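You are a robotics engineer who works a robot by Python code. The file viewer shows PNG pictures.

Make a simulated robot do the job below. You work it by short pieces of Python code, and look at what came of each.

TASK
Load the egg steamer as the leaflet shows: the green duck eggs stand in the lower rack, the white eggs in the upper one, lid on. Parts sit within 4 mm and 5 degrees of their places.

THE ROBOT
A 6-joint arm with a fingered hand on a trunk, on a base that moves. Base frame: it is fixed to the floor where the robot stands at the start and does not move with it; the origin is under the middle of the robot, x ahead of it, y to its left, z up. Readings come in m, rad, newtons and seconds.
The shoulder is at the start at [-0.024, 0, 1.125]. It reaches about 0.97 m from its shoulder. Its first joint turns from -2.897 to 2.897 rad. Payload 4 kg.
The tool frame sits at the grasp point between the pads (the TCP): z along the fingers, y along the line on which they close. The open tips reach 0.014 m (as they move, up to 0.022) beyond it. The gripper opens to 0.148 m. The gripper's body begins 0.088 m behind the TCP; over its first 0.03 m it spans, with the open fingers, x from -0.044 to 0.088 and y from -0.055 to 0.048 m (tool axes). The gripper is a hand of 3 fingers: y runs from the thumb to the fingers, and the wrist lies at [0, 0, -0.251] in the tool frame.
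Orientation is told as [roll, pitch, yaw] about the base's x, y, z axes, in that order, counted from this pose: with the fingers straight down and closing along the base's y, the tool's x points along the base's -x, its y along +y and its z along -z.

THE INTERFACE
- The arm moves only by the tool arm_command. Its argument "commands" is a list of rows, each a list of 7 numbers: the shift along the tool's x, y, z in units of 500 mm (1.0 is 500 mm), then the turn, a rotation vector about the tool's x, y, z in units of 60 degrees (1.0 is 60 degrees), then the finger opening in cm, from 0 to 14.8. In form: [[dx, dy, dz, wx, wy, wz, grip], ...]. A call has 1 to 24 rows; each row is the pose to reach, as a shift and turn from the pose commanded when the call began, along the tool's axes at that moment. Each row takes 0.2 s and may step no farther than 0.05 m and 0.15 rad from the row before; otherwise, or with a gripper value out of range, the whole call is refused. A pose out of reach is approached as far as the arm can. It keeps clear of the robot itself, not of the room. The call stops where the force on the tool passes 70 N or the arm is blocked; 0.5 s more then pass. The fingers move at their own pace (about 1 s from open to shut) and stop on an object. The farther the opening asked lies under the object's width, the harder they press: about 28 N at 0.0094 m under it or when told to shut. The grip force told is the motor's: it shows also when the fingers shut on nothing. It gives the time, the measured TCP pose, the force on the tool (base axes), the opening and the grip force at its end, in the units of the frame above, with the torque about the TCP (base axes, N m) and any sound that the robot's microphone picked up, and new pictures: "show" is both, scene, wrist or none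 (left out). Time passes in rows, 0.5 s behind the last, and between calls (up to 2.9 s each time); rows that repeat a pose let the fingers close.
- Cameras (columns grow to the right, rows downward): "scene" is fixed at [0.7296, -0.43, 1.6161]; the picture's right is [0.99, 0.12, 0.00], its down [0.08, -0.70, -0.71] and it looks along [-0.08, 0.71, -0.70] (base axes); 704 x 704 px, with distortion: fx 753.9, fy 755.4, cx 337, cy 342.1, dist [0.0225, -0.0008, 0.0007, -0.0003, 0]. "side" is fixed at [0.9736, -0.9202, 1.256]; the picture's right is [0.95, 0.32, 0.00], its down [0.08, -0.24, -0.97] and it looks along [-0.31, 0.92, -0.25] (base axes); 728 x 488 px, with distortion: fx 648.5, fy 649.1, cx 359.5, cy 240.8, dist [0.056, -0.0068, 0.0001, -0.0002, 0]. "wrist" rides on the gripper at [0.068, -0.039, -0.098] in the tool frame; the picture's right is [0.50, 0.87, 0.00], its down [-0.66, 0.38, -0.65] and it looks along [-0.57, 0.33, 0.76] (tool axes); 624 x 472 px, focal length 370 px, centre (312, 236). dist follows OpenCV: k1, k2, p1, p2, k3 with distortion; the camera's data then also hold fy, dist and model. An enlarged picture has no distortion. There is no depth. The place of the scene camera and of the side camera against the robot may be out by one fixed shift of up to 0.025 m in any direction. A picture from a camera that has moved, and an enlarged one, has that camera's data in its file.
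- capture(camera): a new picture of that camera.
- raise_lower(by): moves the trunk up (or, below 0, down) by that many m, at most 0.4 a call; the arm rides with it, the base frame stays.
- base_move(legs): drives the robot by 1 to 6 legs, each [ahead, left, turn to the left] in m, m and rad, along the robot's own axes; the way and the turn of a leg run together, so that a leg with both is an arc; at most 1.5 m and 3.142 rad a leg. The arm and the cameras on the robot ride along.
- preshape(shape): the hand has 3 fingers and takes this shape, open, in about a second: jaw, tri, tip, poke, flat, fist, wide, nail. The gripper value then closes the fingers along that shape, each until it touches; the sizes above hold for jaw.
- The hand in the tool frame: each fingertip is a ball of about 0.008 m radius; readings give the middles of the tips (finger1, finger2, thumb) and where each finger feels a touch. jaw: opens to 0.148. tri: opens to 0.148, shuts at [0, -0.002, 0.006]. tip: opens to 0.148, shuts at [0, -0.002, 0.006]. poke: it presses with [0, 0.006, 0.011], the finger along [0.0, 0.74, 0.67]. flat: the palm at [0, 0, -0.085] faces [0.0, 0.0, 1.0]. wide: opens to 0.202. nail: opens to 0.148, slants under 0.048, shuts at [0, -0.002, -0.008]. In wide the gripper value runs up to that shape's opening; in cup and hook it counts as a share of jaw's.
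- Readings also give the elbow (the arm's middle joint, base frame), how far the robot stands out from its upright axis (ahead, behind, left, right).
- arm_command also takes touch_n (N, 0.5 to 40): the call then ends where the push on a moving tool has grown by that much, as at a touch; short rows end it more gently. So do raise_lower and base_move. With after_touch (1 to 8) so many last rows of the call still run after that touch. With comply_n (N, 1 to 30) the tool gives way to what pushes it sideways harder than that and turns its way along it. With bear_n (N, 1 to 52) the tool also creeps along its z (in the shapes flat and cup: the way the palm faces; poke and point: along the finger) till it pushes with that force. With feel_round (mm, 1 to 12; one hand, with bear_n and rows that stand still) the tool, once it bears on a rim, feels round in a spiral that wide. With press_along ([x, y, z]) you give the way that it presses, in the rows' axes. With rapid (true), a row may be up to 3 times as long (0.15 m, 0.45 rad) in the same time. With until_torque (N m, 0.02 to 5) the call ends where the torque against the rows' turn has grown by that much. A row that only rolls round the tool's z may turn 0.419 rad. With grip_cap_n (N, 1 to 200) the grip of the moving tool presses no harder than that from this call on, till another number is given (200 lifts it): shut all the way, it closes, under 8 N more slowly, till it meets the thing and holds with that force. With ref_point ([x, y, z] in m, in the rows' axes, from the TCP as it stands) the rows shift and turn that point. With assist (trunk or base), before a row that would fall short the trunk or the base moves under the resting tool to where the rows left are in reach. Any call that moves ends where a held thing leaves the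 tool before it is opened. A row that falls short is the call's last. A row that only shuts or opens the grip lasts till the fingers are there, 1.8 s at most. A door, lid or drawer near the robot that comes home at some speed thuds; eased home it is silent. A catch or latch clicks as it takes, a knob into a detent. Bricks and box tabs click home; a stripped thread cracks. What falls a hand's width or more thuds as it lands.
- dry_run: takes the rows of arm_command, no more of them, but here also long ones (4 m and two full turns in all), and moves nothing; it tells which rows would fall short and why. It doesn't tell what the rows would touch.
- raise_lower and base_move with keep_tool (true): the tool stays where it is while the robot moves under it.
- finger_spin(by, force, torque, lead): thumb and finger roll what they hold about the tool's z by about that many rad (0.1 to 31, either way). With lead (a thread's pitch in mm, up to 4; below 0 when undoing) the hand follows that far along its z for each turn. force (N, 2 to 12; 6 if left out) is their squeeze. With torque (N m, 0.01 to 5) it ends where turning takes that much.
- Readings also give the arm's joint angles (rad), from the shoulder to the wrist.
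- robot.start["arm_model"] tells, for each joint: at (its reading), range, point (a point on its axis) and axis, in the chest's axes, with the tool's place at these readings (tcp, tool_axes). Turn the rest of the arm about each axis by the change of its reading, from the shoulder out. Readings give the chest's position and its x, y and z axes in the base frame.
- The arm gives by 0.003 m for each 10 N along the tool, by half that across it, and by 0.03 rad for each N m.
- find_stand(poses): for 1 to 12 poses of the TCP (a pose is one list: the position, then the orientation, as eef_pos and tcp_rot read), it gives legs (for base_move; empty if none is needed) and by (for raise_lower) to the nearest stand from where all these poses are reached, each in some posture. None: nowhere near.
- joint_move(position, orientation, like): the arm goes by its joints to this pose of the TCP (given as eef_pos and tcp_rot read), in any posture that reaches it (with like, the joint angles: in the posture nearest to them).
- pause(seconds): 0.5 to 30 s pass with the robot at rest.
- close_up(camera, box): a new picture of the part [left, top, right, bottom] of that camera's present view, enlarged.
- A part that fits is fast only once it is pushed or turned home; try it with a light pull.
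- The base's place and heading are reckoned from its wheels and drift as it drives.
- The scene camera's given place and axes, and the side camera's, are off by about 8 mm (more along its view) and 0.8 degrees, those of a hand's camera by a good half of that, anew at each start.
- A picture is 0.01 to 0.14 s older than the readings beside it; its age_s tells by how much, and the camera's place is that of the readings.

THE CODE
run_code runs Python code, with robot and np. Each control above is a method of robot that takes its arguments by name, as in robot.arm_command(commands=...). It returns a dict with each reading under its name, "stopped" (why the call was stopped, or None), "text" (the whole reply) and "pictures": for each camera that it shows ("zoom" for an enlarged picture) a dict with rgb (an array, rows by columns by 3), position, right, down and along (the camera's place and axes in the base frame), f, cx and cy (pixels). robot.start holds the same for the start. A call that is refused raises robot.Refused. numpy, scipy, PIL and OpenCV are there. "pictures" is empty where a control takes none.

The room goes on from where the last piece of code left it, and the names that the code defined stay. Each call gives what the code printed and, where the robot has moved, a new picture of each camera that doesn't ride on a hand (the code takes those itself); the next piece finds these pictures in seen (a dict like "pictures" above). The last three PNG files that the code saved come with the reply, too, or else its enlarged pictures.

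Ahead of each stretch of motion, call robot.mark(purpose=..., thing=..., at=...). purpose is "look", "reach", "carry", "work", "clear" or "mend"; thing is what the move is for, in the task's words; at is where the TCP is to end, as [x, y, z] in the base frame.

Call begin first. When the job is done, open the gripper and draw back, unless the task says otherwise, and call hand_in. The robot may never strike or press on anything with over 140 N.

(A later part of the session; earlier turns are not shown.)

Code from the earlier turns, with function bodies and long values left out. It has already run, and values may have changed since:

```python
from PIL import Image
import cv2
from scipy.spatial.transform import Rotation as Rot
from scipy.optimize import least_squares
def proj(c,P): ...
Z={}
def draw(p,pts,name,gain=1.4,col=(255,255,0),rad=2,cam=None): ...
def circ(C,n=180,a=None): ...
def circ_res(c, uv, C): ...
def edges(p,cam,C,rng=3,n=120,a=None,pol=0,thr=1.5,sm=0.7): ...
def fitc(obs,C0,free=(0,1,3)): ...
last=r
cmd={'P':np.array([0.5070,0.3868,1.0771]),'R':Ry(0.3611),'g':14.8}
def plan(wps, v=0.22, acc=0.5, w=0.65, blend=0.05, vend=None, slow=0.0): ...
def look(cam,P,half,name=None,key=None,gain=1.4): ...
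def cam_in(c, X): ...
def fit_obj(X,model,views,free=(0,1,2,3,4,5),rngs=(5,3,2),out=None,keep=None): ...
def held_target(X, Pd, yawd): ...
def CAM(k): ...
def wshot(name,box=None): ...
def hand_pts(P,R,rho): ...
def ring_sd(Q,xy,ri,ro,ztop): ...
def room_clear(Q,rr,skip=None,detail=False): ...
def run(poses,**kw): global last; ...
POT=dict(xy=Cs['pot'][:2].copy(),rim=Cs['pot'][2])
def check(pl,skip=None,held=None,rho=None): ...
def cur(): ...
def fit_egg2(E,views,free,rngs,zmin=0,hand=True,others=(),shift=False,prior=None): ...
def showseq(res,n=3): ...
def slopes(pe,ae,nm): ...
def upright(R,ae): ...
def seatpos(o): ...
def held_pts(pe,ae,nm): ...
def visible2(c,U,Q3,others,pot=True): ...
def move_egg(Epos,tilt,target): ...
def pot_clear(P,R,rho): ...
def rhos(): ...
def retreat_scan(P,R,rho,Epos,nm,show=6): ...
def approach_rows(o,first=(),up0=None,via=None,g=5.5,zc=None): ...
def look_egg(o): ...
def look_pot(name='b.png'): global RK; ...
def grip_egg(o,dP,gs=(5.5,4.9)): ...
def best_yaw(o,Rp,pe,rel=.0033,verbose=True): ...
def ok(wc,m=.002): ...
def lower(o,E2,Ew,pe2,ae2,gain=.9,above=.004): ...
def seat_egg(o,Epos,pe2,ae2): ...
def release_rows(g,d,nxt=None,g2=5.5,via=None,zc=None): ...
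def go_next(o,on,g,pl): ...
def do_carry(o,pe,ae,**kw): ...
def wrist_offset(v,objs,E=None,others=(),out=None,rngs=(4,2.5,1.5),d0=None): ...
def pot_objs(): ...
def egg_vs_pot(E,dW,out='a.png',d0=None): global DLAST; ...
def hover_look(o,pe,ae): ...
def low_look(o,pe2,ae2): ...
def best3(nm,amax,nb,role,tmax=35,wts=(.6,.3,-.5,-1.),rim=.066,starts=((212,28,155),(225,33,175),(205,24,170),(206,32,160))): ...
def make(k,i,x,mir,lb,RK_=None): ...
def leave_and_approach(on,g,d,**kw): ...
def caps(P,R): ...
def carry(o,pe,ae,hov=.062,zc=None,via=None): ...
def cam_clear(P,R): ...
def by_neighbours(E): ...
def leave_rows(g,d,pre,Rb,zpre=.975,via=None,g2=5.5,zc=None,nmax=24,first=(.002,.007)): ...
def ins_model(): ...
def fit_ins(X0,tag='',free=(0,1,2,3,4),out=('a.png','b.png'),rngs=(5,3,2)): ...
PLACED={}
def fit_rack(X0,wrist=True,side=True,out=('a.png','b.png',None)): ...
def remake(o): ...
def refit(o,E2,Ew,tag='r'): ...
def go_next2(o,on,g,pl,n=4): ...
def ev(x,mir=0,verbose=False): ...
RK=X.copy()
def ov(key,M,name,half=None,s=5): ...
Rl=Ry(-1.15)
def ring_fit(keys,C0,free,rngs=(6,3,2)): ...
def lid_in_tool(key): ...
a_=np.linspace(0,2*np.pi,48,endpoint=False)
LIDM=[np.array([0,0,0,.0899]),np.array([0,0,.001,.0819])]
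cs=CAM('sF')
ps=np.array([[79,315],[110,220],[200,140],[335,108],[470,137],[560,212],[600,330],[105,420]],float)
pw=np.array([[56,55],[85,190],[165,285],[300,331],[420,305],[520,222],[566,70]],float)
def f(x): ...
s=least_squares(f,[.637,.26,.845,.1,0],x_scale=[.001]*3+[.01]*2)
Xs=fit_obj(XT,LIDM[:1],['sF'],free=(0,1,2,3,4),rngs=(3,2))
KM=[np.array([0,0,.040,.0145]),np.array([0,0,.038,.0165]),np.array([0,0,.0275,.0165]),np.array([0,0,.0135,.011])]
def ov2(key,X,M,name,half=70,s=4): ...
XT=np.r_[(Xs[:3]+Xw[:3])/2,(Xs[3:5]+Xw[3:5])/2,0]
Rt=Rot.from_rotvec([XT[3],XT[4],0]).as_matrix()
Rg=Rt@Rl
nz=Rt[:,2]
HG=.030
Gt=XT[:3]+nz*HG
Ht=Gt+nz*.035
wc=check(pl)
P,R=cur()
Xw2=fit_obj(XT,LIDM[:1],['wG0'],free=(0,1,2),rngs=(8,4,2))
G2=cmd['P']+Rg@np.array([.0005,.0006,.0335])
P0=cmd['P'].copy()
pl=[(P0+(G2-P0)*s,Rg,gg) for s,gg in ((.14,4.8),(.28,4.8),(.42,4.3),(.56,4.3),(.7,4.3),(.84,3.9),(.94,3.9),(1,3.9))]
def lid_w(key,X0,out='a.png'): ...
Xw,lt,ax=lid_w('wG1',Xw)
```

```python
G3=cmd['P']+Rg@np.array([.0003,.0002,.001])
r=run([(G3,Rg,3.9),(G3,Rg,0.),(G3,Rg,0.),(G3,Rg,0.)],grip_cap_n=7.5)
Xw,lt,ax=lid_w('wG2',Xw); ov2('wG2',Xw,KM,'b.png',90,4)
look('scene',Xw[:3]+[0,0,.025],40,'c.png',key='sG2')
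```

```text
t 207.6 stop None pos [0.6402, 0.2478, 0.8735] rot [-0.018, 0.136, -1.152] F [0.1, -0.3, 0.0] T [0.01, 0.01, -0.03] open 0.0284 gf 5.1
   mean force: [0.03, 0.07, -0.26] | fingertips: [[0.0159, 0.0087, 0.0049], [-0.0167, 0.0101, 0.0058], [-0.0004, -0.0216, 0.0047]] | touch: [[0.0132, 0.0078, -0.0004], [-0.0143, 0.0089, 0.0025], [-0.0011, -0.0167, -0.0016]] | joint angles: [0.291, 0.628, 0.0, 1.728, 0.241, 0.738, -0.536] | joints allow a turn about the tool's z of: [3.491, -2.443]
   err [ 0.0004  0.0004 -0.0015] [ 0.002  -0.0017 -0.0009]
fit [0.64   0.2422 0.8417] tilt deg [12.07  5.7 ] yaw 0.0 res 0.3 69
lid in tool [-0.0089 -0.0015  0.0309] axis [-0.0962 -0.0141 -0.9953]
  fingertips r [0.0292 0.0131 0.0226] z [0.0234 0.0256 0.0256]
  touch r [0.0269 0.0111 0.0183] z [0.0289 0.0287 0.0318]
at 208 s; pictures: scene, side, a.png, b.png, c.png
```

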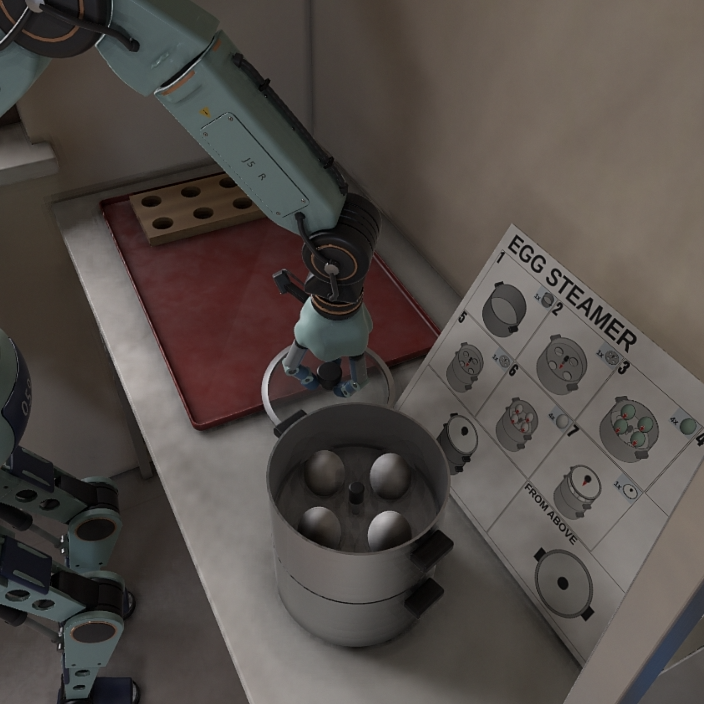

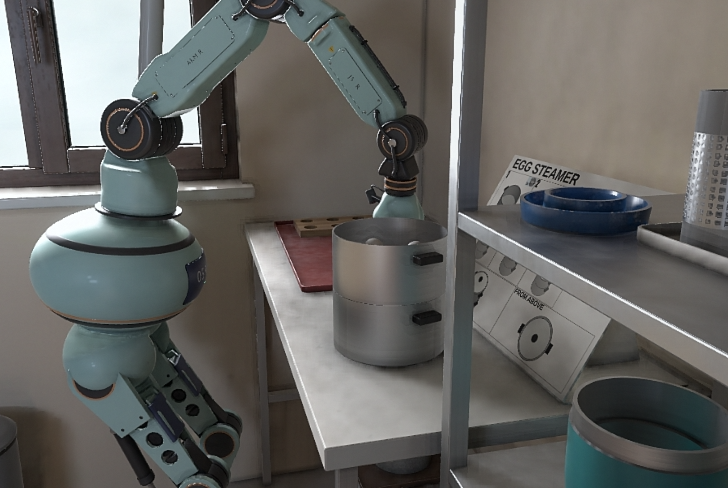

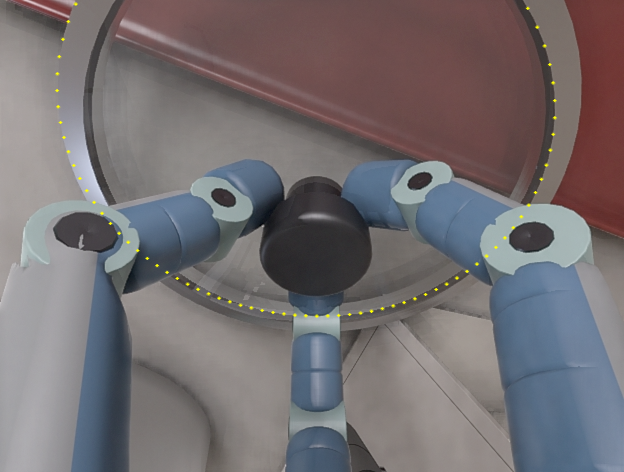

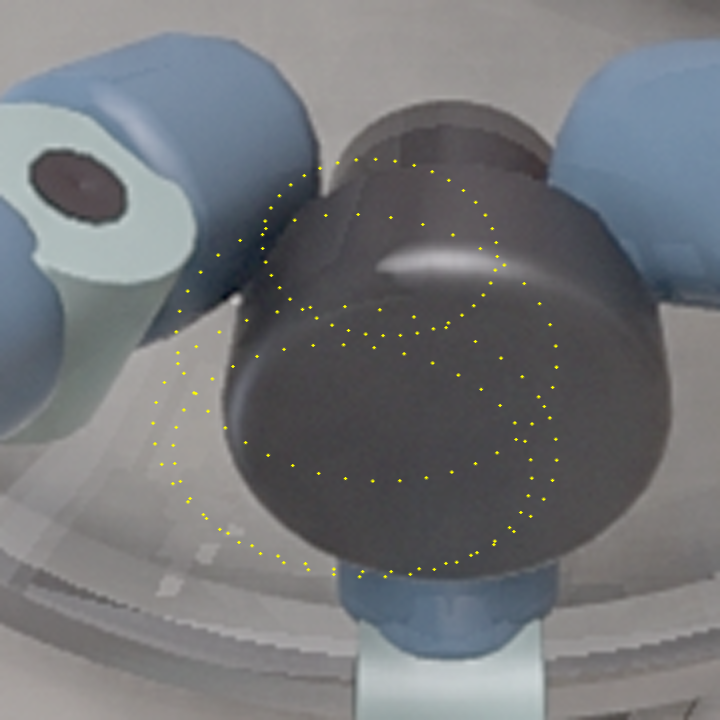

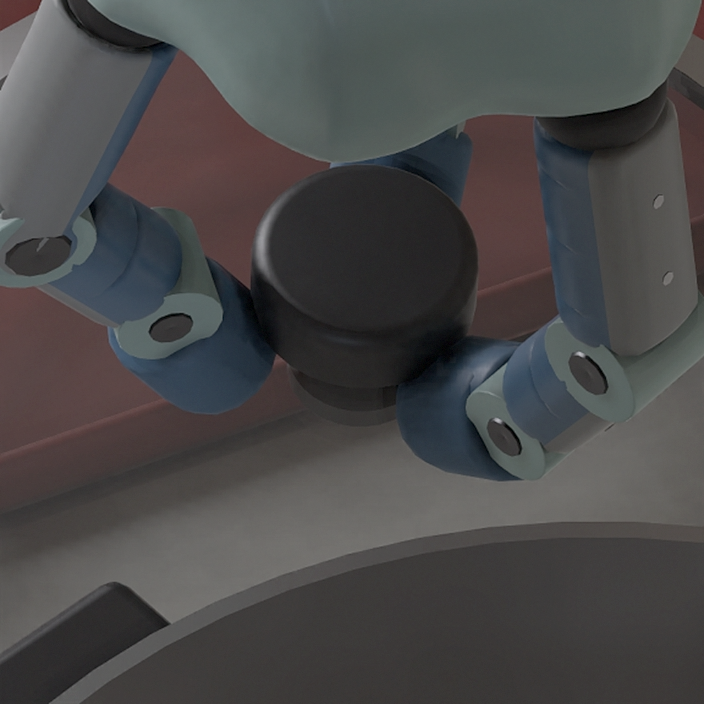

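```python
P,R=cur()
pw=np.array([[66,15],[56,100],[73,190],[185,304],[260,327],[380,327],[470,294],[568,180],[581,80],[571,12]],float)
def f(x): return circ_res(cam_in(CAM('wG2'),np.r_[x,0]),pw,LIDM[0])
s=least_squares(f,np.r_[P+R@[0,0,.027],XT[3:5]],x_scale=[.001]*3+[.01]*2); print(s.x,s.fun.round(1))
Xw,lt,ax=lid_w('wG2',np.r_[s.x,0]); ov2('wG2',Xw,KM,'b.png',90,4)
look('scene',Xw[:3],90,key='sG2'); Xs=fit_obj(Xw+[-.001,0,.001,0,0,0],LIDM[:1],['sG2'],free=(0,1,2,3,4),rngs=(6,3,2),out=['c.png'])
```

```text
[0.641  0.2479 0.8515 0.135  0.0656] [ 1.1 -2.9  2.   1.6 -2.  -1.4  1.8  1.3 -3.1  1.7]
fit [0.6396 0.2494 0.8489] tilt deg [7.04 2.93] yaw 0.0 res 0.12 69
lid in tool [-0.0013  0.0009  0.0246] axis [ 0.0035 -0.0225 -0.9997]
  fingertips r [0.019  0.0182 0.022 ] z [0.0196 0.0186 0.0204]
  touch r [0.0162 0.0156 0.017 ] z [0.0249 0.0219 0.0266]
fit [0.639  0.2498 0.8485] tilt deg [7.23 2.85] yaw 0.0 res 0.07 66
at 208 s; pictures: a.png, b.png, c.png
```

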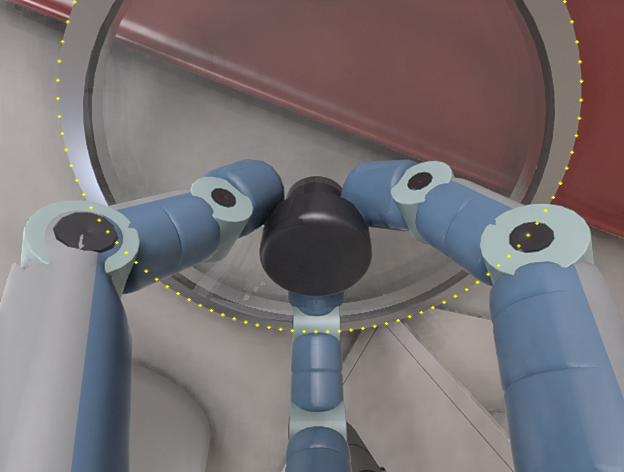

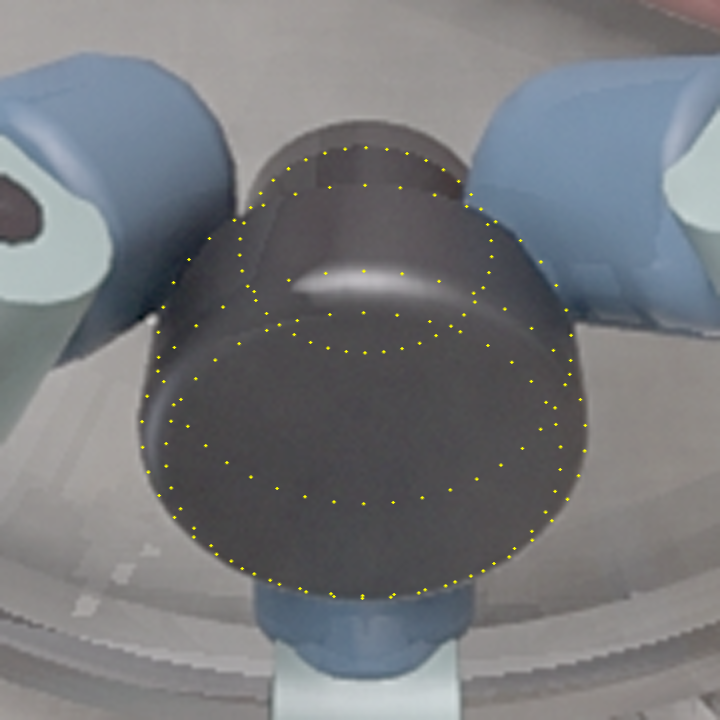

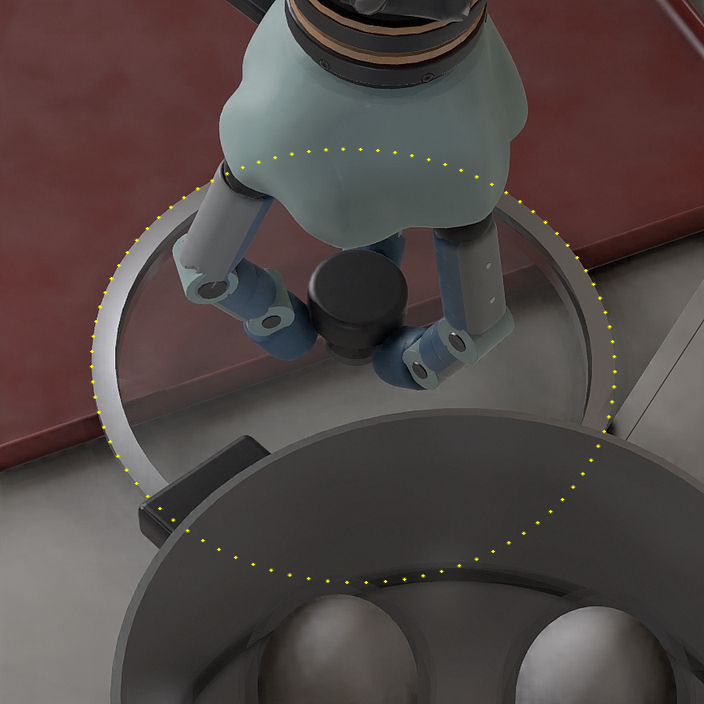

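```python
P0=cmd['P'].copy(); R0=cmd['R'].copy()
robot.mark(purpose='carry',thing='lid',at=[.6994,.0062,1.035])
pl=[(P0,R0,0.)]+[(P,R,0.) for P,R,_ in plan([(P0+[-.001,0,.012],R0,None),(P0+[-.004,0,.04],Rl,None)],v=.06,acc=.2,w=.2,blend=.008)]
r=run(pl,grip_cap_n=13)
def lid_now(key):
    wshot(key); P,R=cur(); a=R@ax; return lid_w(key,np.r_[P+R@lt,-a[1],a[0],0])
Xw,lt,ax=lid_now('wG3'); ov2('wG3',Xw,KM,'b.png',90,4)
```

```text
t 209.9 stop None pos [0.6363, 0.2459, 0.9138] rot [0.003, 0.002, -1.149] F [-0.6, -0.6, -2.7] T [0.01, -0.01, -0.02] open 0.0275 gf 12.6
   fingertips: [[0.0135, 0.0072, 0.0033], [-0.0156, 0.0087, 0.0041], [-0.0001, -0.0192, 0.0043]] | touch: [[0.0132, 0.0065, 0.0034], [-0.0147, 0.0069, 0.0041], [-0.0005, -0.0177, -0.002]] | joint angles: [0.237, 0.51, 0.0, 1.801, 0.054, 0.7, -0.339] | joints allow a turn about the tool's z of: [3.316, -2.618]
   err [ 0.0005 -0.0015 -0.0012] [ 0.0031 -0.0019  0.001 ]
fit [0.637  0.2443 0.8893] tilt deg [-0.54  1.36] yaw 0.0 res 0.08 46
lid in tool [-0.0014 -0.      0.0239] axis [ 0.0011  0.028  -0.9996]
  fingertips r [0.0163 0.0164 0.0197] z [0.0208 0.02   0.0191]
  touch r [0.0157 0.0148 0.0184] z [0.0207 0.02   0.0254]
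at 210 s; pictures: scene, side, a.png, b.png
```

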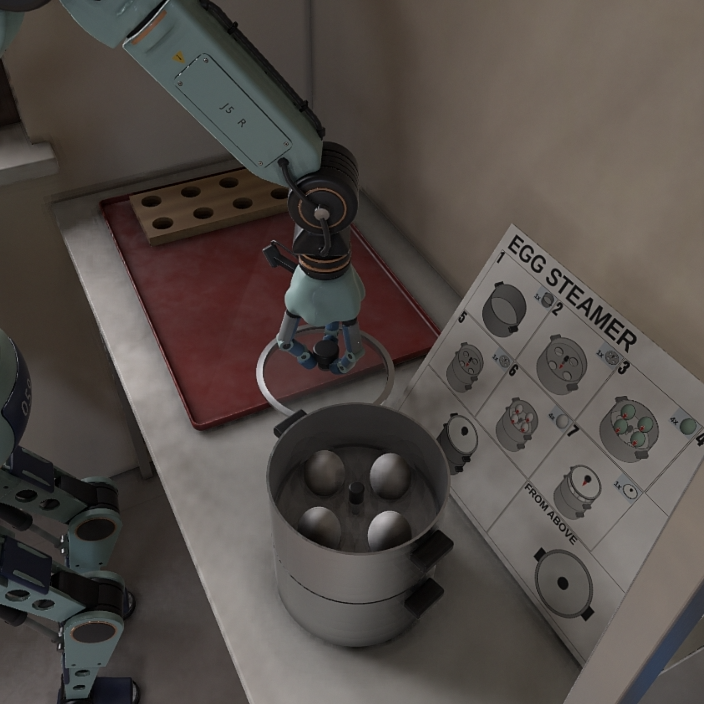

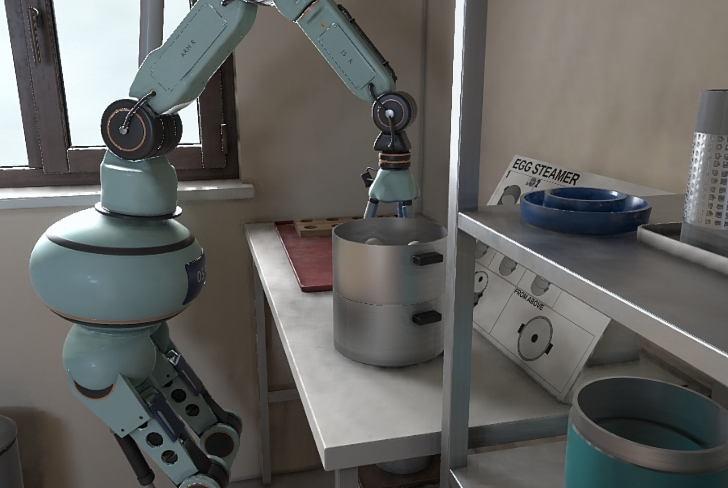

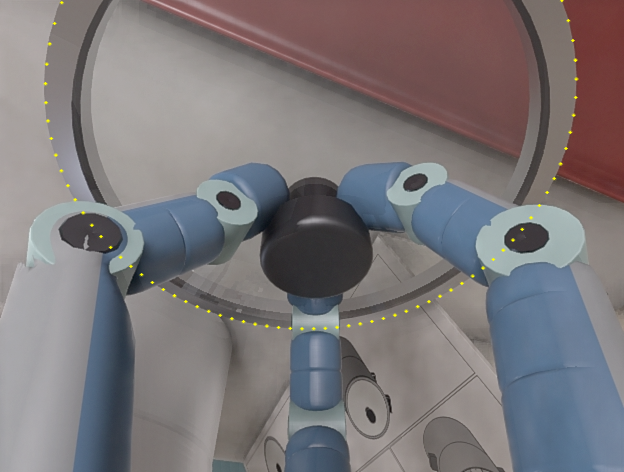

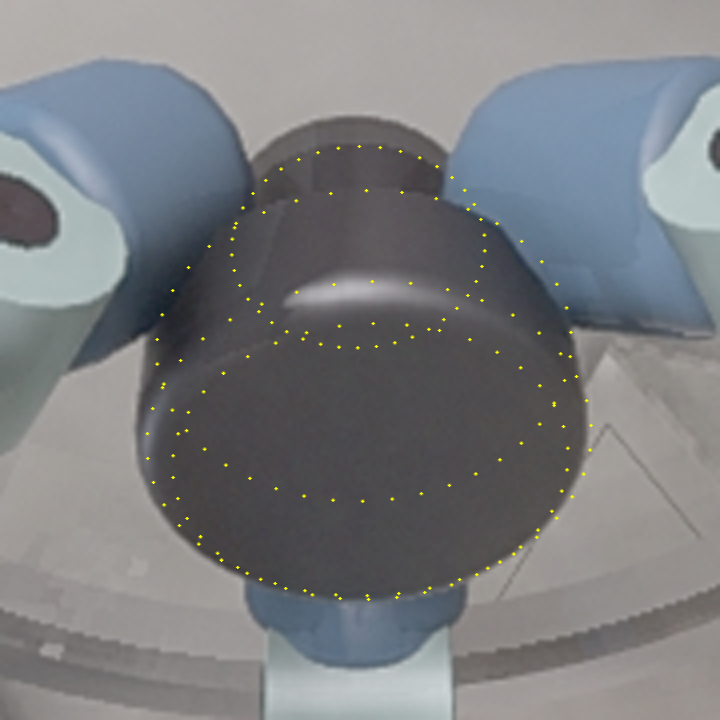

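```python
P,R=cur(); Xc=Xw.copy(); Xc[:3]=cmd['P']+R@lt
Ph,Rh=held_target(Xc,[.6994+.0012,.0060,1.031],0.)
HL=(np.concatenate([np.c_[.088*np.cos(a_),.088*np.sin(a_),np.full(48,.026)],np.c_[.082*np.cos(a_),.082*np.sin(a_),np.full(48,.035)]]),np.full(96,.002))
Pa=cmd['P']
wps=[(np.r_[Pa[0],Pa[1]-.005,1.08],Rh,None),(np.r_[Ph[:2],1.082],Rh,None),(Ph,Rh,None)]
pl=[(P,R,0.) for P,R,_ in plan(wps,v=.15,acc=.25,blend=[.075,.024])]
wc=check(pl,held=HL,rho=.02); print(wc); ok(wc,.008)
r=run(pl)
Xw,lt,ax=lid_now('wG4')
look('scene',Xw[:3],112,key='sL3'); look('side',Xw[:3]+[0,0,-.01],75,key='dL3')
XF=fit_obj(Xw+[-.0015,0,.001,0,0,0],LIDM[:1],['sL3'],free=(0,1,2,3,4),rngs=(8,4,2),out=['b.png'])
draw(Z['dL3'],circ(LIDM[0],60),'c.png',cam=cam_in(CAM('dL3'),XF),rad=1)
```

```text
rows 16 step 0.030 turn 0.006 dq [0.06 0.05 0.   0.06 0.01 0.06 0.06] J6min 0.70 J7 -0.8 -0.33 q end [ 0.7   0.53  0.    1.33  0.11  1.16 -0.8 ]
   near {'leaf': 26, 'pot': 11}
{'wallL': 0.5495039746709771, 'wallR': 0.17208689960670298, 'board': 0.040839940769434424, 'leaf': 0.02581885769398482, 'post': 0.22243330899605698, 'pot': 0.011079035497332322}
t 213.6 stop None pos [0.6985, 0.0053, 1.0505] rot [0.025, 0.009, -1.15] F [-0.4, -0.1, -2.7] T [0.04, 0.0, -0.04] open 0.0262 gf 13.2
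   fingertips: [[0.0135, 0.0072, 0.0033], [-0.0156, 0.0087, 0.0041], [-0.0001, -0.0192, 0.0043]] | touch: [[0.013, 0.0068, 0.0042], [-0.0147, 0.0064, 0.0038], [-0.001, -0.0169, -0.0009]] | joint angles: [0.702, 0.541, 0.0, 1.33, 0.119, 1.157, -0.803] | joints allow a turn about the tool's z of: [3.665, -2.094]
   err [-0.001  -0.0017 -0.0044] [0.0091 0.0046 0.    ]
fit [0.7002 0.0034 1.0272] tilt deg [0.16 0.39] yaw 0.0 res 0.11 70
lid in tool [-0.0014 -0.0003  0.0238] axis [ 0.0022  0.0308 -0.9995]
  fingertips r [0.0164 0.0166 0.0195] z [0.0208 0.02   0.0189]
  touch r [0.0158 0.0147 0.0173] z [0.0199 0.0202 0.0242]
fit [0.6995 0.0025 1.0278] tilt deg [1.51 0.27] yaw 0.0 res 0.16 101
at 214 s; pictures: scene, side, a.png, b.png, c.png
```

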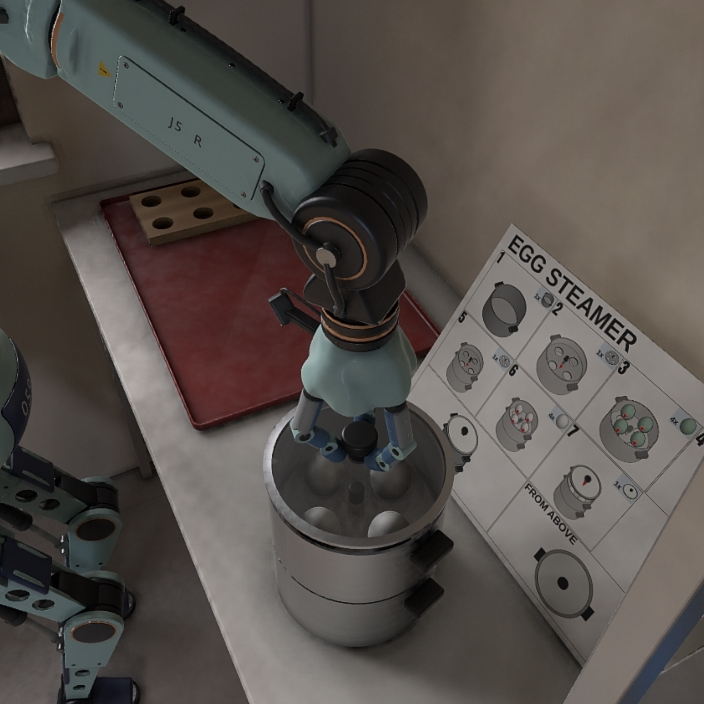

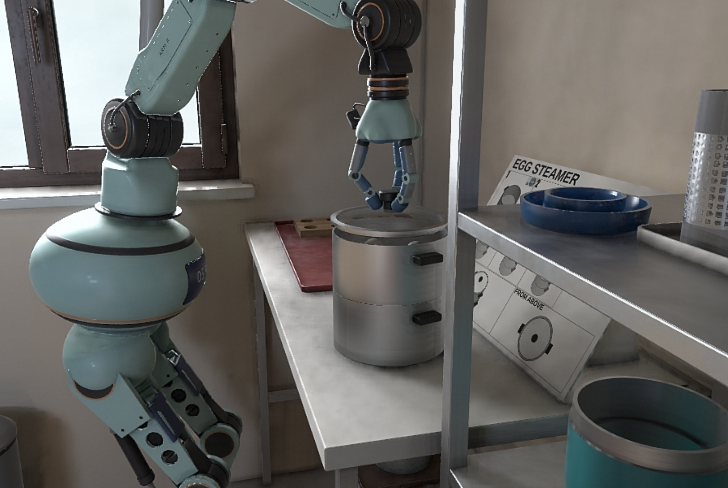

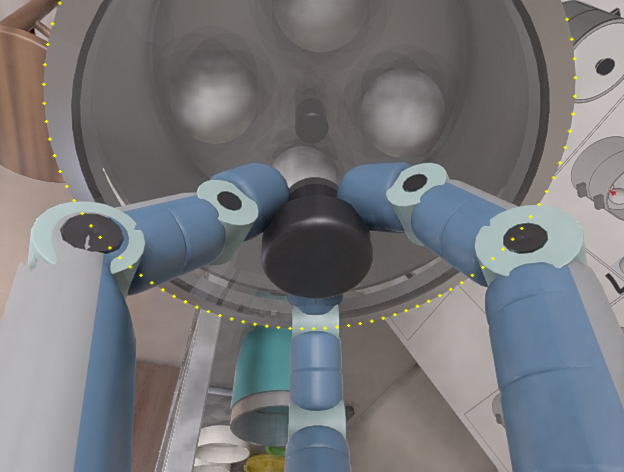

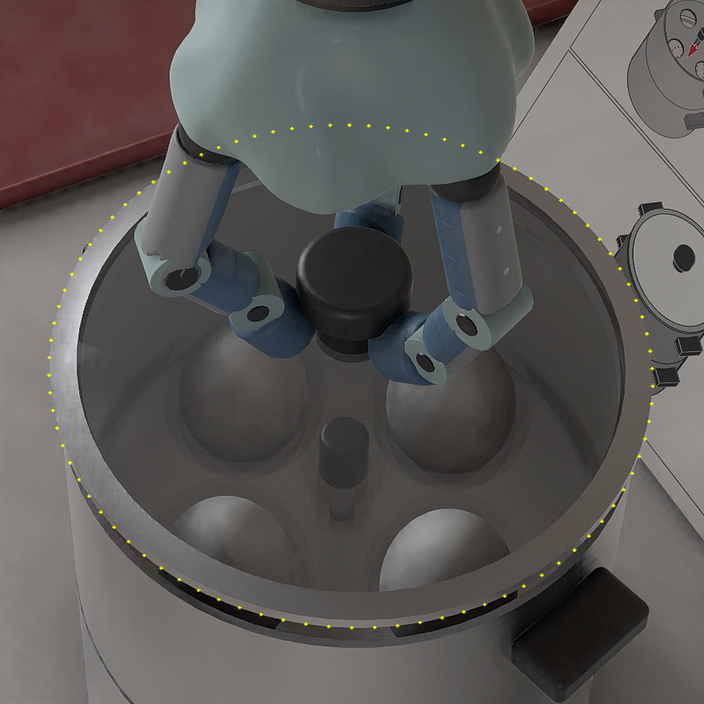

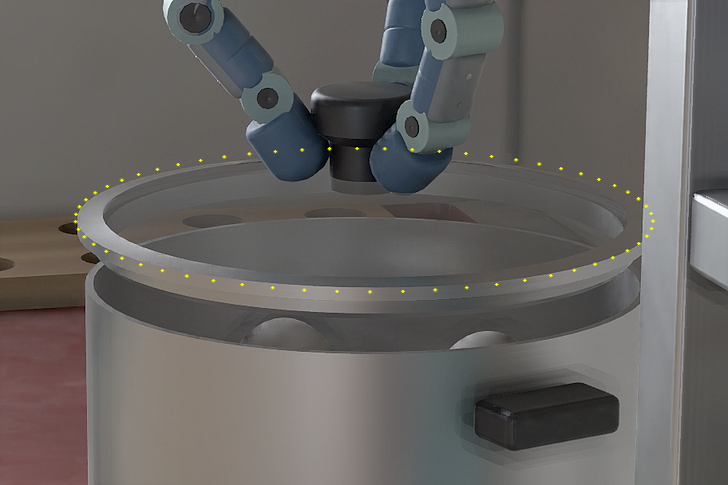

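```python
look('side',Xw[:3]+[0,0,-.005],66,key='dL4'); look('scene',Xw[:3],104,key='sL4')
# inner top edge of the metal ring: calibrate it on the earlier tray picture
c1=CAM('sL1'); C=np.array([.5626,.5704,.839,.0819]); 
for rg in (4,2): C,e_=fitc([(c1,edges(Z['sL1'],c1,C,rng=rg,n=200,thr=3)),(CAM('wL1'),edges(Z['wL1'],CAM('wL1'),C,rng=rg,n=200,thr=3))],C,free=(2,3))
print('inner edge',C,e_); IN=np.array([0,0,C[2]-.838,C[3]])
X0=np.r_[.6993,.0035,1.0282,Xw[3],Xw[4],0]
Xa=fit_obj(X0,[IN],['sL4'],free=(0,1,2),rngs=(5,3,2))
Xb=fit_obj(Xa,[IN],['sL4','dL4'],free=(0,1,2,3,4),rngs=(3,2))
Xc=fit_obj(Xb,[IN,LIDM[0]],['sL4','dL4'],free=(0,1,2,3,4),rngs=(2.5,2,1.5),out=['a.png','b.png'])
print(Xw)
```

```text
inner edge [0.5626 0.5704 0.8389 0.0817] 0.5112870314046845
fit [0.6995 0.0031 1.0286] tilt deg [0.16 0.39] yaw 0.0 res 0.27 108
fit [0.6995 0.0034 1.0283] tilt deg [0.38 0.21] yaw 0.0 res 0.13 149
fit [0.6994 0.0039 1.0276] tilt deg [0.45 0.15] yaw 0.0 res 0.29 237
[0.7002 0.0034 1.0272 0.0028 0.0069 0.    ]
at 214 s; pictures: a.png, b.png
```

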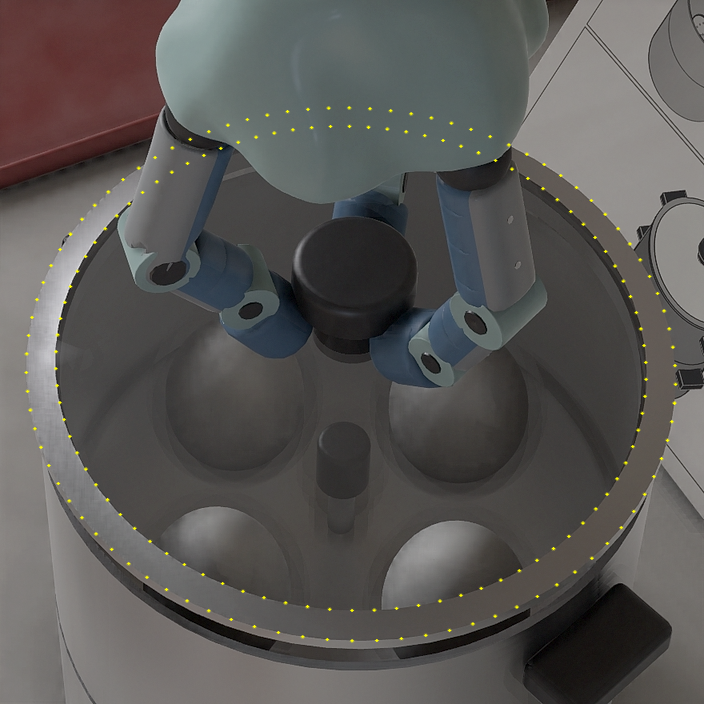

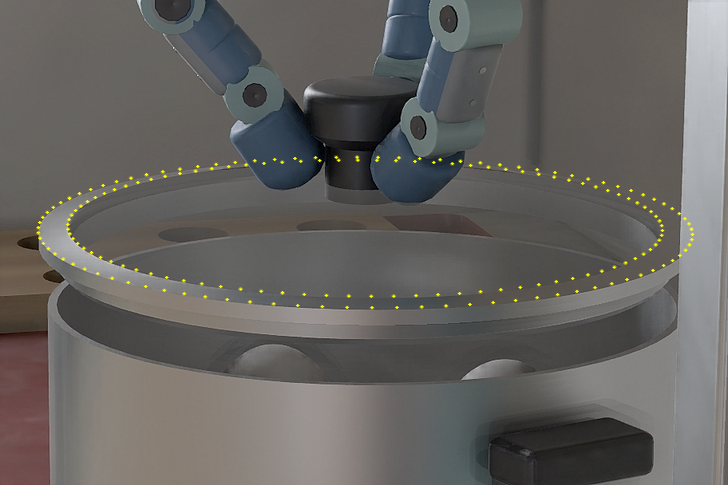

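```python
Xm=np.r_[.6995,.0036,1.028,np.radians([.33,.25]),0]
Pq,Rq=held_target(Xm,[.6994,.0060,1.0098],0.)
zs=[.0155,.012,.009,.006,.004,.0025,.0012,0,-.001,-.002,-.003,-.004,-.005]
r=run([(Pq+[0,0,z],Rq,0.) for z in zs],touch_n=5.); print('stopped at',cmd['P']-Pq)
Xw,lt,ax=lid_now('wG5')
look('side',Xw[:3]+[0,0,-.005],66,key='dL5'); look('scene',Xw[:3],104,key='sL5')
Xb=fit_obj(Xw+[-.0007,0,.0007,0,0,0],[IN],['sL5','dL5'],free=(0,1,2,3,4),rngs=(5,3,2))
Xc=fit_obj(Xb,[IN,LIDM[0]],['sL5','dL5'],free=(0,1,2,3,4),rngs=(2.5,2,1.5),out=['b.png',None])
Image.fromarray(np.clip(255*(Z['dL5']['rgb']/255.)**(1/1.4),0,255).astype(np.uint8)).save('c.png')
```

```text
t 215.8 stop stopped in row 8: the force on the tool changed by as much as was asked; the commanded pose now lies on the row's line, as far along as the tool got pos [0.699, 0.0073, 1.037] rot [0.03, 0.005, -1.149] F [0.4, -0.3, -0.6] T [0.11, 0.12, 0.0] open 0.0262 gf 13.1
   fingertips: [[0.0135, 0.0072, 0.0033], [-0.0166, 0.0092, 0.005], [0.0001, -0.0188, 0.0045]] | touch: [[0.012, 0.0068, 0.0054], [-0.0156, 0.009, 0.0031], [-0.0007, -0.0166, 0.0011]] | joint angles: [0.696, 0.546, 0.0, 1.36, 0.12, 1.119, -0.805] | joints allow a turn about the tool's z of: [3.665, -2.094] | stopped in row 8: the force on the tool changed by as much as was asked; the commanded pose now lies on the row's line, as far along as the tool got
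   err [-0.0003 -0.0022  0.    ] [0.0132 0.0027 0.001 ]
stopped at [0.     0.     0.0003]
fit [0.6996 0.0061 1.0135] tilt deg [1.46 1.25] yaw 0.0 res 0.1 74
lid in tool [-0.001   0.      0.0239] axis [-0.0274  0.0379 -0.9989]
  fingertips r [0.0164 0.0173 0.0196] z [0.0204 0.0196 0.0186]
  touch r [0.0148 0.0162 0.0175] z [0.0183 0.0215 0.0221]
fit [0.699  0.0069 1.0139] tilt deg [1.84 1.09] yaw 0.0 res 0.21 204
fit [0.699  0.007  1.0138] tilt deg [1.79 1.1 ] yaw 0.0 res 0.23 394
at 216 s; pictures: scene, side, a.png, b.png, c.png
```

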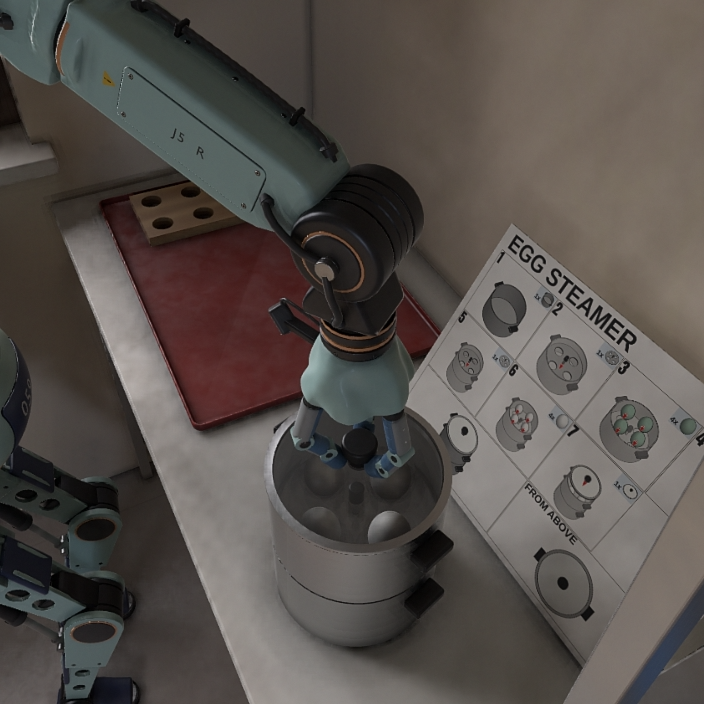

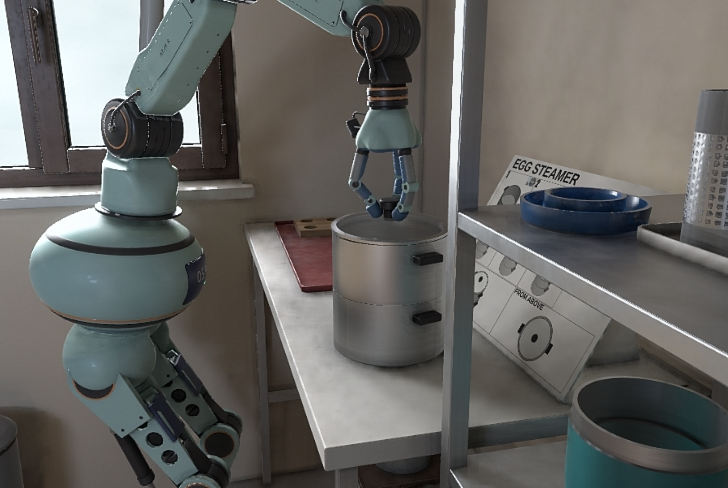

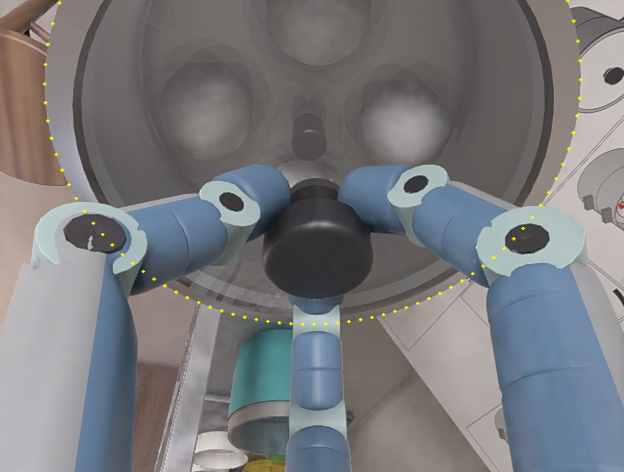

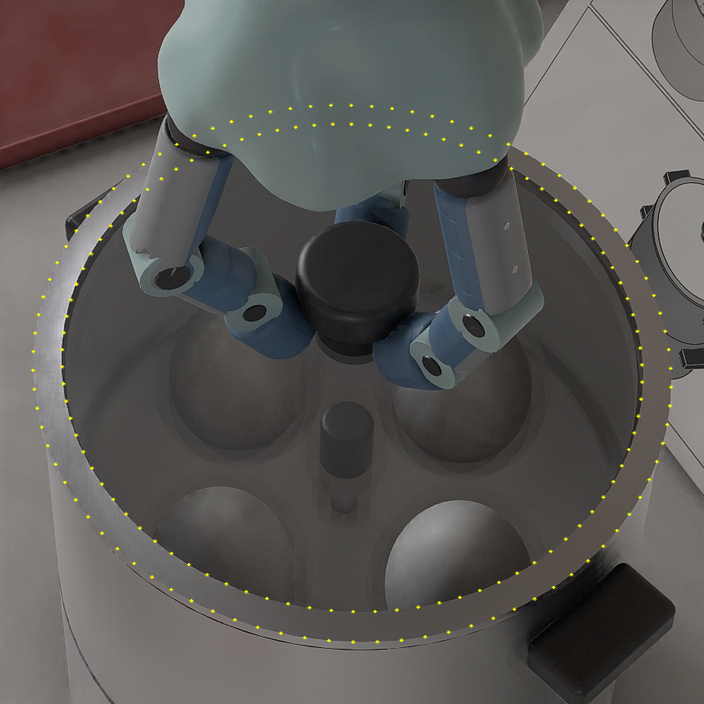

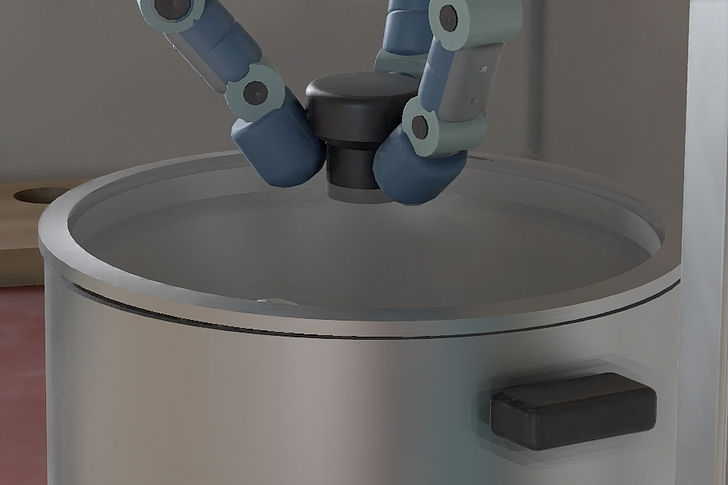

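```python
Xm=np.r_[.699,.007,1.0138,np.radians([.9,.55]),0]
Pq,Rq=held_target(Xm,[.6998,.0056,1.0138],0.)
r=run([(Pq+[0,0,z],Rq,0.) for z in (0,-.001,-.002,-.003,-.004,-.005,-.006,-.007,-.008)],touch_n=4.); print('stopped at',cmd['P']-Pq)
def lid_check(tag):
    global Xw,lt,ax
    Xw,lt,ax=lid_now('wG'+tag)
    look('side',Xw[:3]+[0,0,-.005],66,key='dL'+tag); look('scene',Xw[:3],104,key='sL'+tag)
    Xb=fit_obj(Xw+[-.0007,0,.0005,0,0,0],[IN],['sL'+tag,'dL'+tag],free=(0,1,2,3,4),rngs=(5,3,2))
    Xc=fit_obj(Xb,[IN,LIDM[0]],['sL'+tag,'dL'+tag],free=(0,1,2,3,4),rngs=(2.5,2,1.5),out=['b.png',None])
    Image.fromarray(np.clip(255*(Z['dL'+tag]['rgb']/255.)**(1/1.4),0,255).astype(np.uint8)).save('c.png'); return Xc
Xc=lid_check('6')
```

```text
t 217.8 stop stopped in row 7: the force on the tool changed by as much as was asked; the commanded pose now lies on the row's line, as far along as the tool got pos [0.6991, 0.0074, 1.0338] rot [0.032, -0.022, -1.147] F [0.2, 0.8, -2.6] T [0.04, 0.06, -0.02] open 0.0264 gf 12.9
   fingertips: [[0.014, 0.0092, 0.0044], [-0.0166, 0.0092, 0.005], [0.0001, -0.0188, 0.0045]] | touch: [[0.0128, 0.0081, 0.0045], [-0.0147, 0.008, 0.0032], [0.0007, -0.0171, 0.0012]] | joint angles: [0.688, 0.538, 0.0, 1.388, 0.103, 1.077, -0.791] | joints allow a turn about the tool's z of: [3.665, -2.094] | stopped in row 7: the force on the tool changed by as much as was asked; the commanded pose now lies on the row's line, as far along as the tool got
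   err [-0.0007 -0.0011  0.    ] [ 0.0051 -0.0005  0.0031]
stopped at [ 0.      0.     -0.0032]
fit [0.7006 0.0059 1.0097] tilt deg [-0.27  0.08] yaw 0.0 res 0.08 70
lid in tool [-0.001   0.0002  0.0237] axis [-0.0183  0.0353 -0.9992]
  fingertips r [0.0174 0.0174 0.0198] z [0.0194 0.0193 0.0185]
  touch r [0.0158 0.0151 0.0182] z [0.0192 0.021  0.0219]
fit [0.6998 0.0062 1.01  ] tilt deg [ 0.06 -0.08] yaw 0.0 res 0.26 194
fit [0.6997 0.0063 1.0099] tilt deg [ 0.02 -0.09] yaw 0.0 res 0.22 393
at 218 s; pictures: scene, side, a.png, b.png, c.png
```

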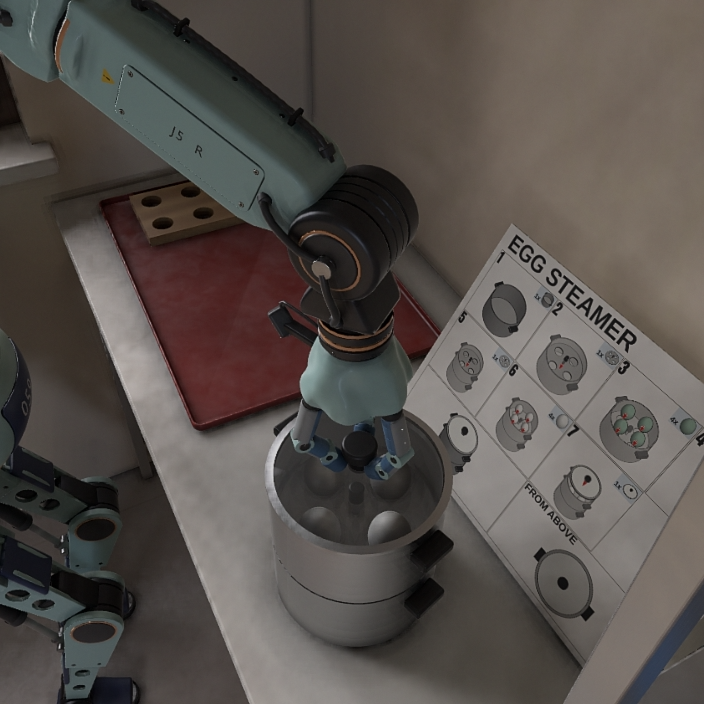

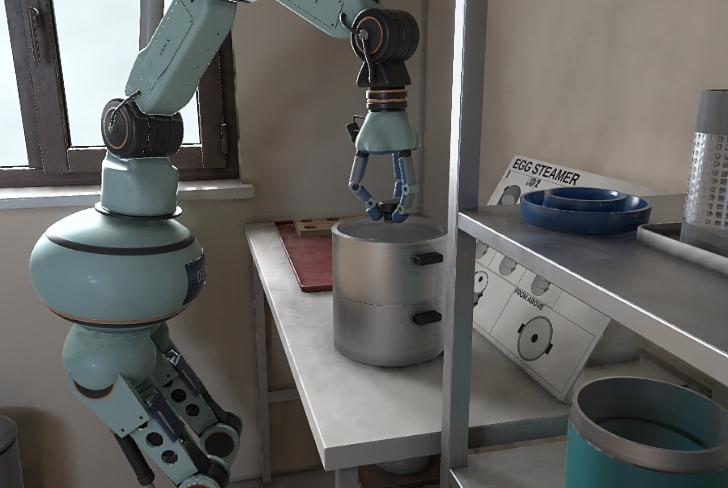

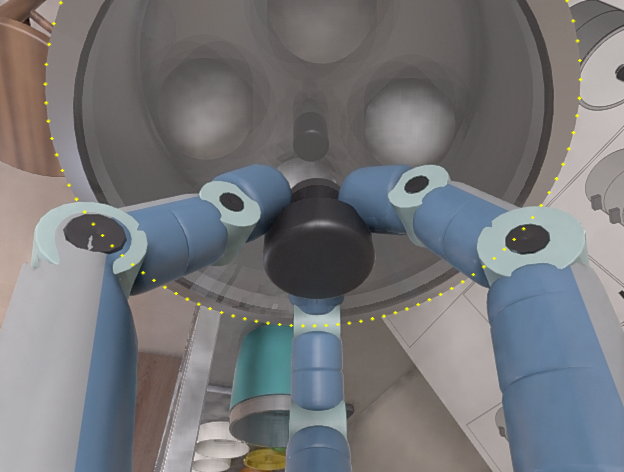

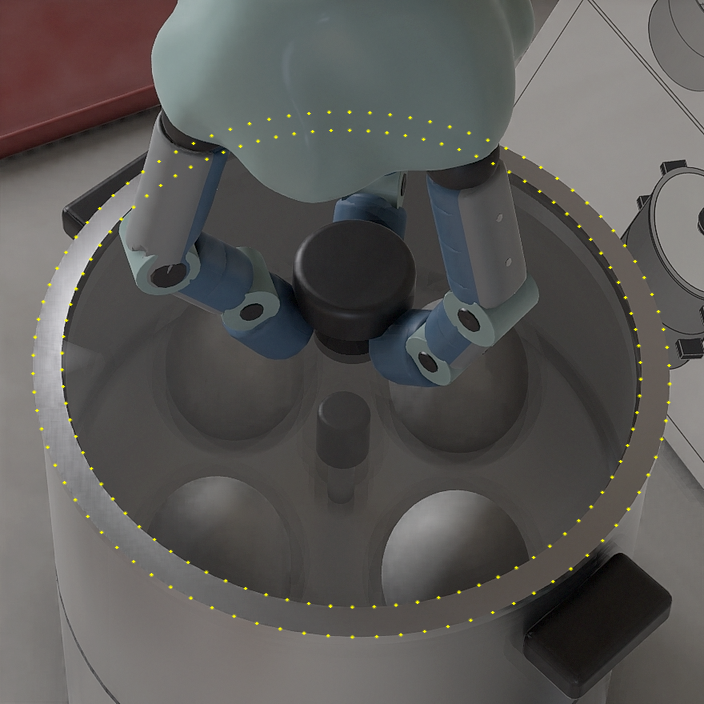

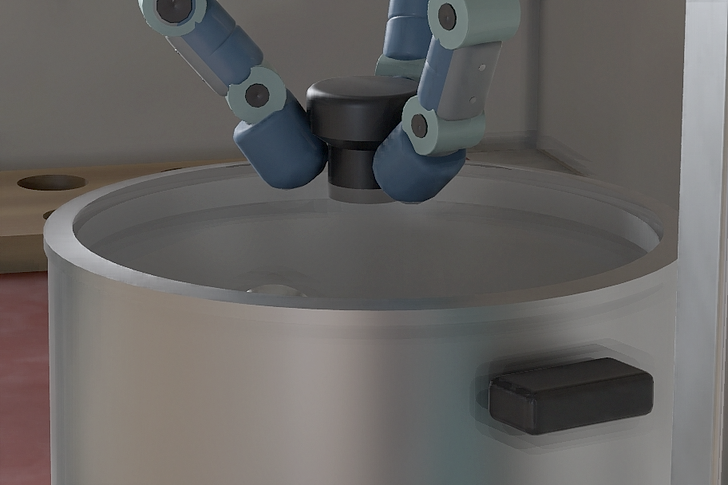

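```python
P0=cmd['P'].copy(); R0=cmd['R'].copy(); Pe=np.array([.56,.17,1.16])
rows=[(P0+[0,0,.001],R0,4.8),(P0+[0,0,.003],R0,4.8),(P0+[0,0,.008],R0,4.8)]
keep=dict(cmd); cmd.update(P=rows[-1][0],g=4.8)
pl=plan([(P0+[0,0,.085],R0,4.8),(Pe,Rl,8.)],v=.2,acc=.4,blend=.04); cmd.update(keep)
pl=rows+pl; wc=check(pl); print([(P.round(3).tolist(),round(g,1)) for P,R,g in pl])
robot.mark(purpose='clear',thing='lid',at=Pe.tolist())
r=run(pl)
look('side',np.r_[POT['xy'],.93],90,'a.png',key='dE'); look('side',np.r_[POT['xy'],1.005],66,key='dE2'); look('scene',np.r_[POT['xy'],1.0],110,'b.png',key='sE')
Xb=fit_obj(Xc,[IN],['sE','dE2'],free=(0,1,2,3,4),rngs=(5,3,2)); Xe=fit_obj(Xb,[IN,LIDM[0]],['sE','dE2'],free=(0,1,2,3,4),rngs=(2.5,2,1.5))
for i in sorted(PLACED):
    E,_,obs,e_,sd=fit_egg2(PLACED[i],['sE'],(0,1,6,7),(5,3,2),zmin=RK[2]+.003,hand=False,others=[PLACED[j] for j in PLACED if j!=i])
    print(' egg',i,E[:3],'tilt',np.degrees(E[6:8]).round(1),round(e_,2),obs[0][1].sum())
```

```text
rows 13 step 0.037 turn 0.007 dq [0.05 0.08 0.   0.11 0.01 0.07 0.05] J6min 1.08 J7 -0.79 -0.5 q end [ 0.43  0.01  0.    1.78  0.06  1.23 -0.5 ]
   near {}
[([0.7, 0.009, 1.035], 4.8), ([0.7, 0.009, 1.037], 4.8), ([0.7, 0.009, 1.042], 4.8), ([0.7, 0.009, 1.051], 4.8), ([0.7, 0.009, 1.075], 4.8), ([0.695, 0.015, 1.108], 4.8), ([0.674, 0.038, 1.126], 5.4), ([0.651, 0.065, 1.133], 5.9), ([0.627, 0.093, 1.14], 6.5), ([0.603, 0.12, 1.147], 7.0), ([0.581, 0.146, 1.154], 7.5), ([0.566, 0.164, 1.158], 7.9), ([0.56, 0.17, 1.16], 8.0)]
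t 220.8 stop None pos [0.5598, 0.1678, 1.1594] rot [0.003, -0.001, -1.149] F [0.2, 0.0, 0.3] T [-0.03, 0.01, 0.02] open 0.079 gf 0.0
   fingertips: [[0.041, 0.0237, 0.006], [-0.0412, 0.024, 0.0058], [0.0004, -0.0479, 0.0059]] | joint angles: [0.431, 0.01, 0.0, 1.784, 0.061, 1.225, -0.51] | joints allow a turn about the tool's z of: [3.491, -2.443]
   err [-0.0002 -0.0022 -0.0006] [ 0.0003 -0.0031  0.001 ]
fit [0.6997 0.0064 1.0099] tilt deg [ 0.18 -0.01] yaw 0.0 res 0.29 248
fit [0.6996 0.0065 1.0097] tilt deg [0.1 0. ] yaw 0.0 res 0.22 483
 egg 0 [0.7309 0.0429 0.9541] tilt [-1.1 -1.3] 0.11 63
 egg 1 [0.662  0.0384 0.9541] tilt [0.5 0.1] 0.12 50
 egg 2 [ 0.6659 -0.0307  0.9541] tilt [-2.8 -1.2] 0.08 40
 egg 3 [ 0.7351 -0.0266  0.9541] tilt [-1.7 -1.7] 0.06 48
at 221 s; pictures: scene, side, a.png, b.png
```

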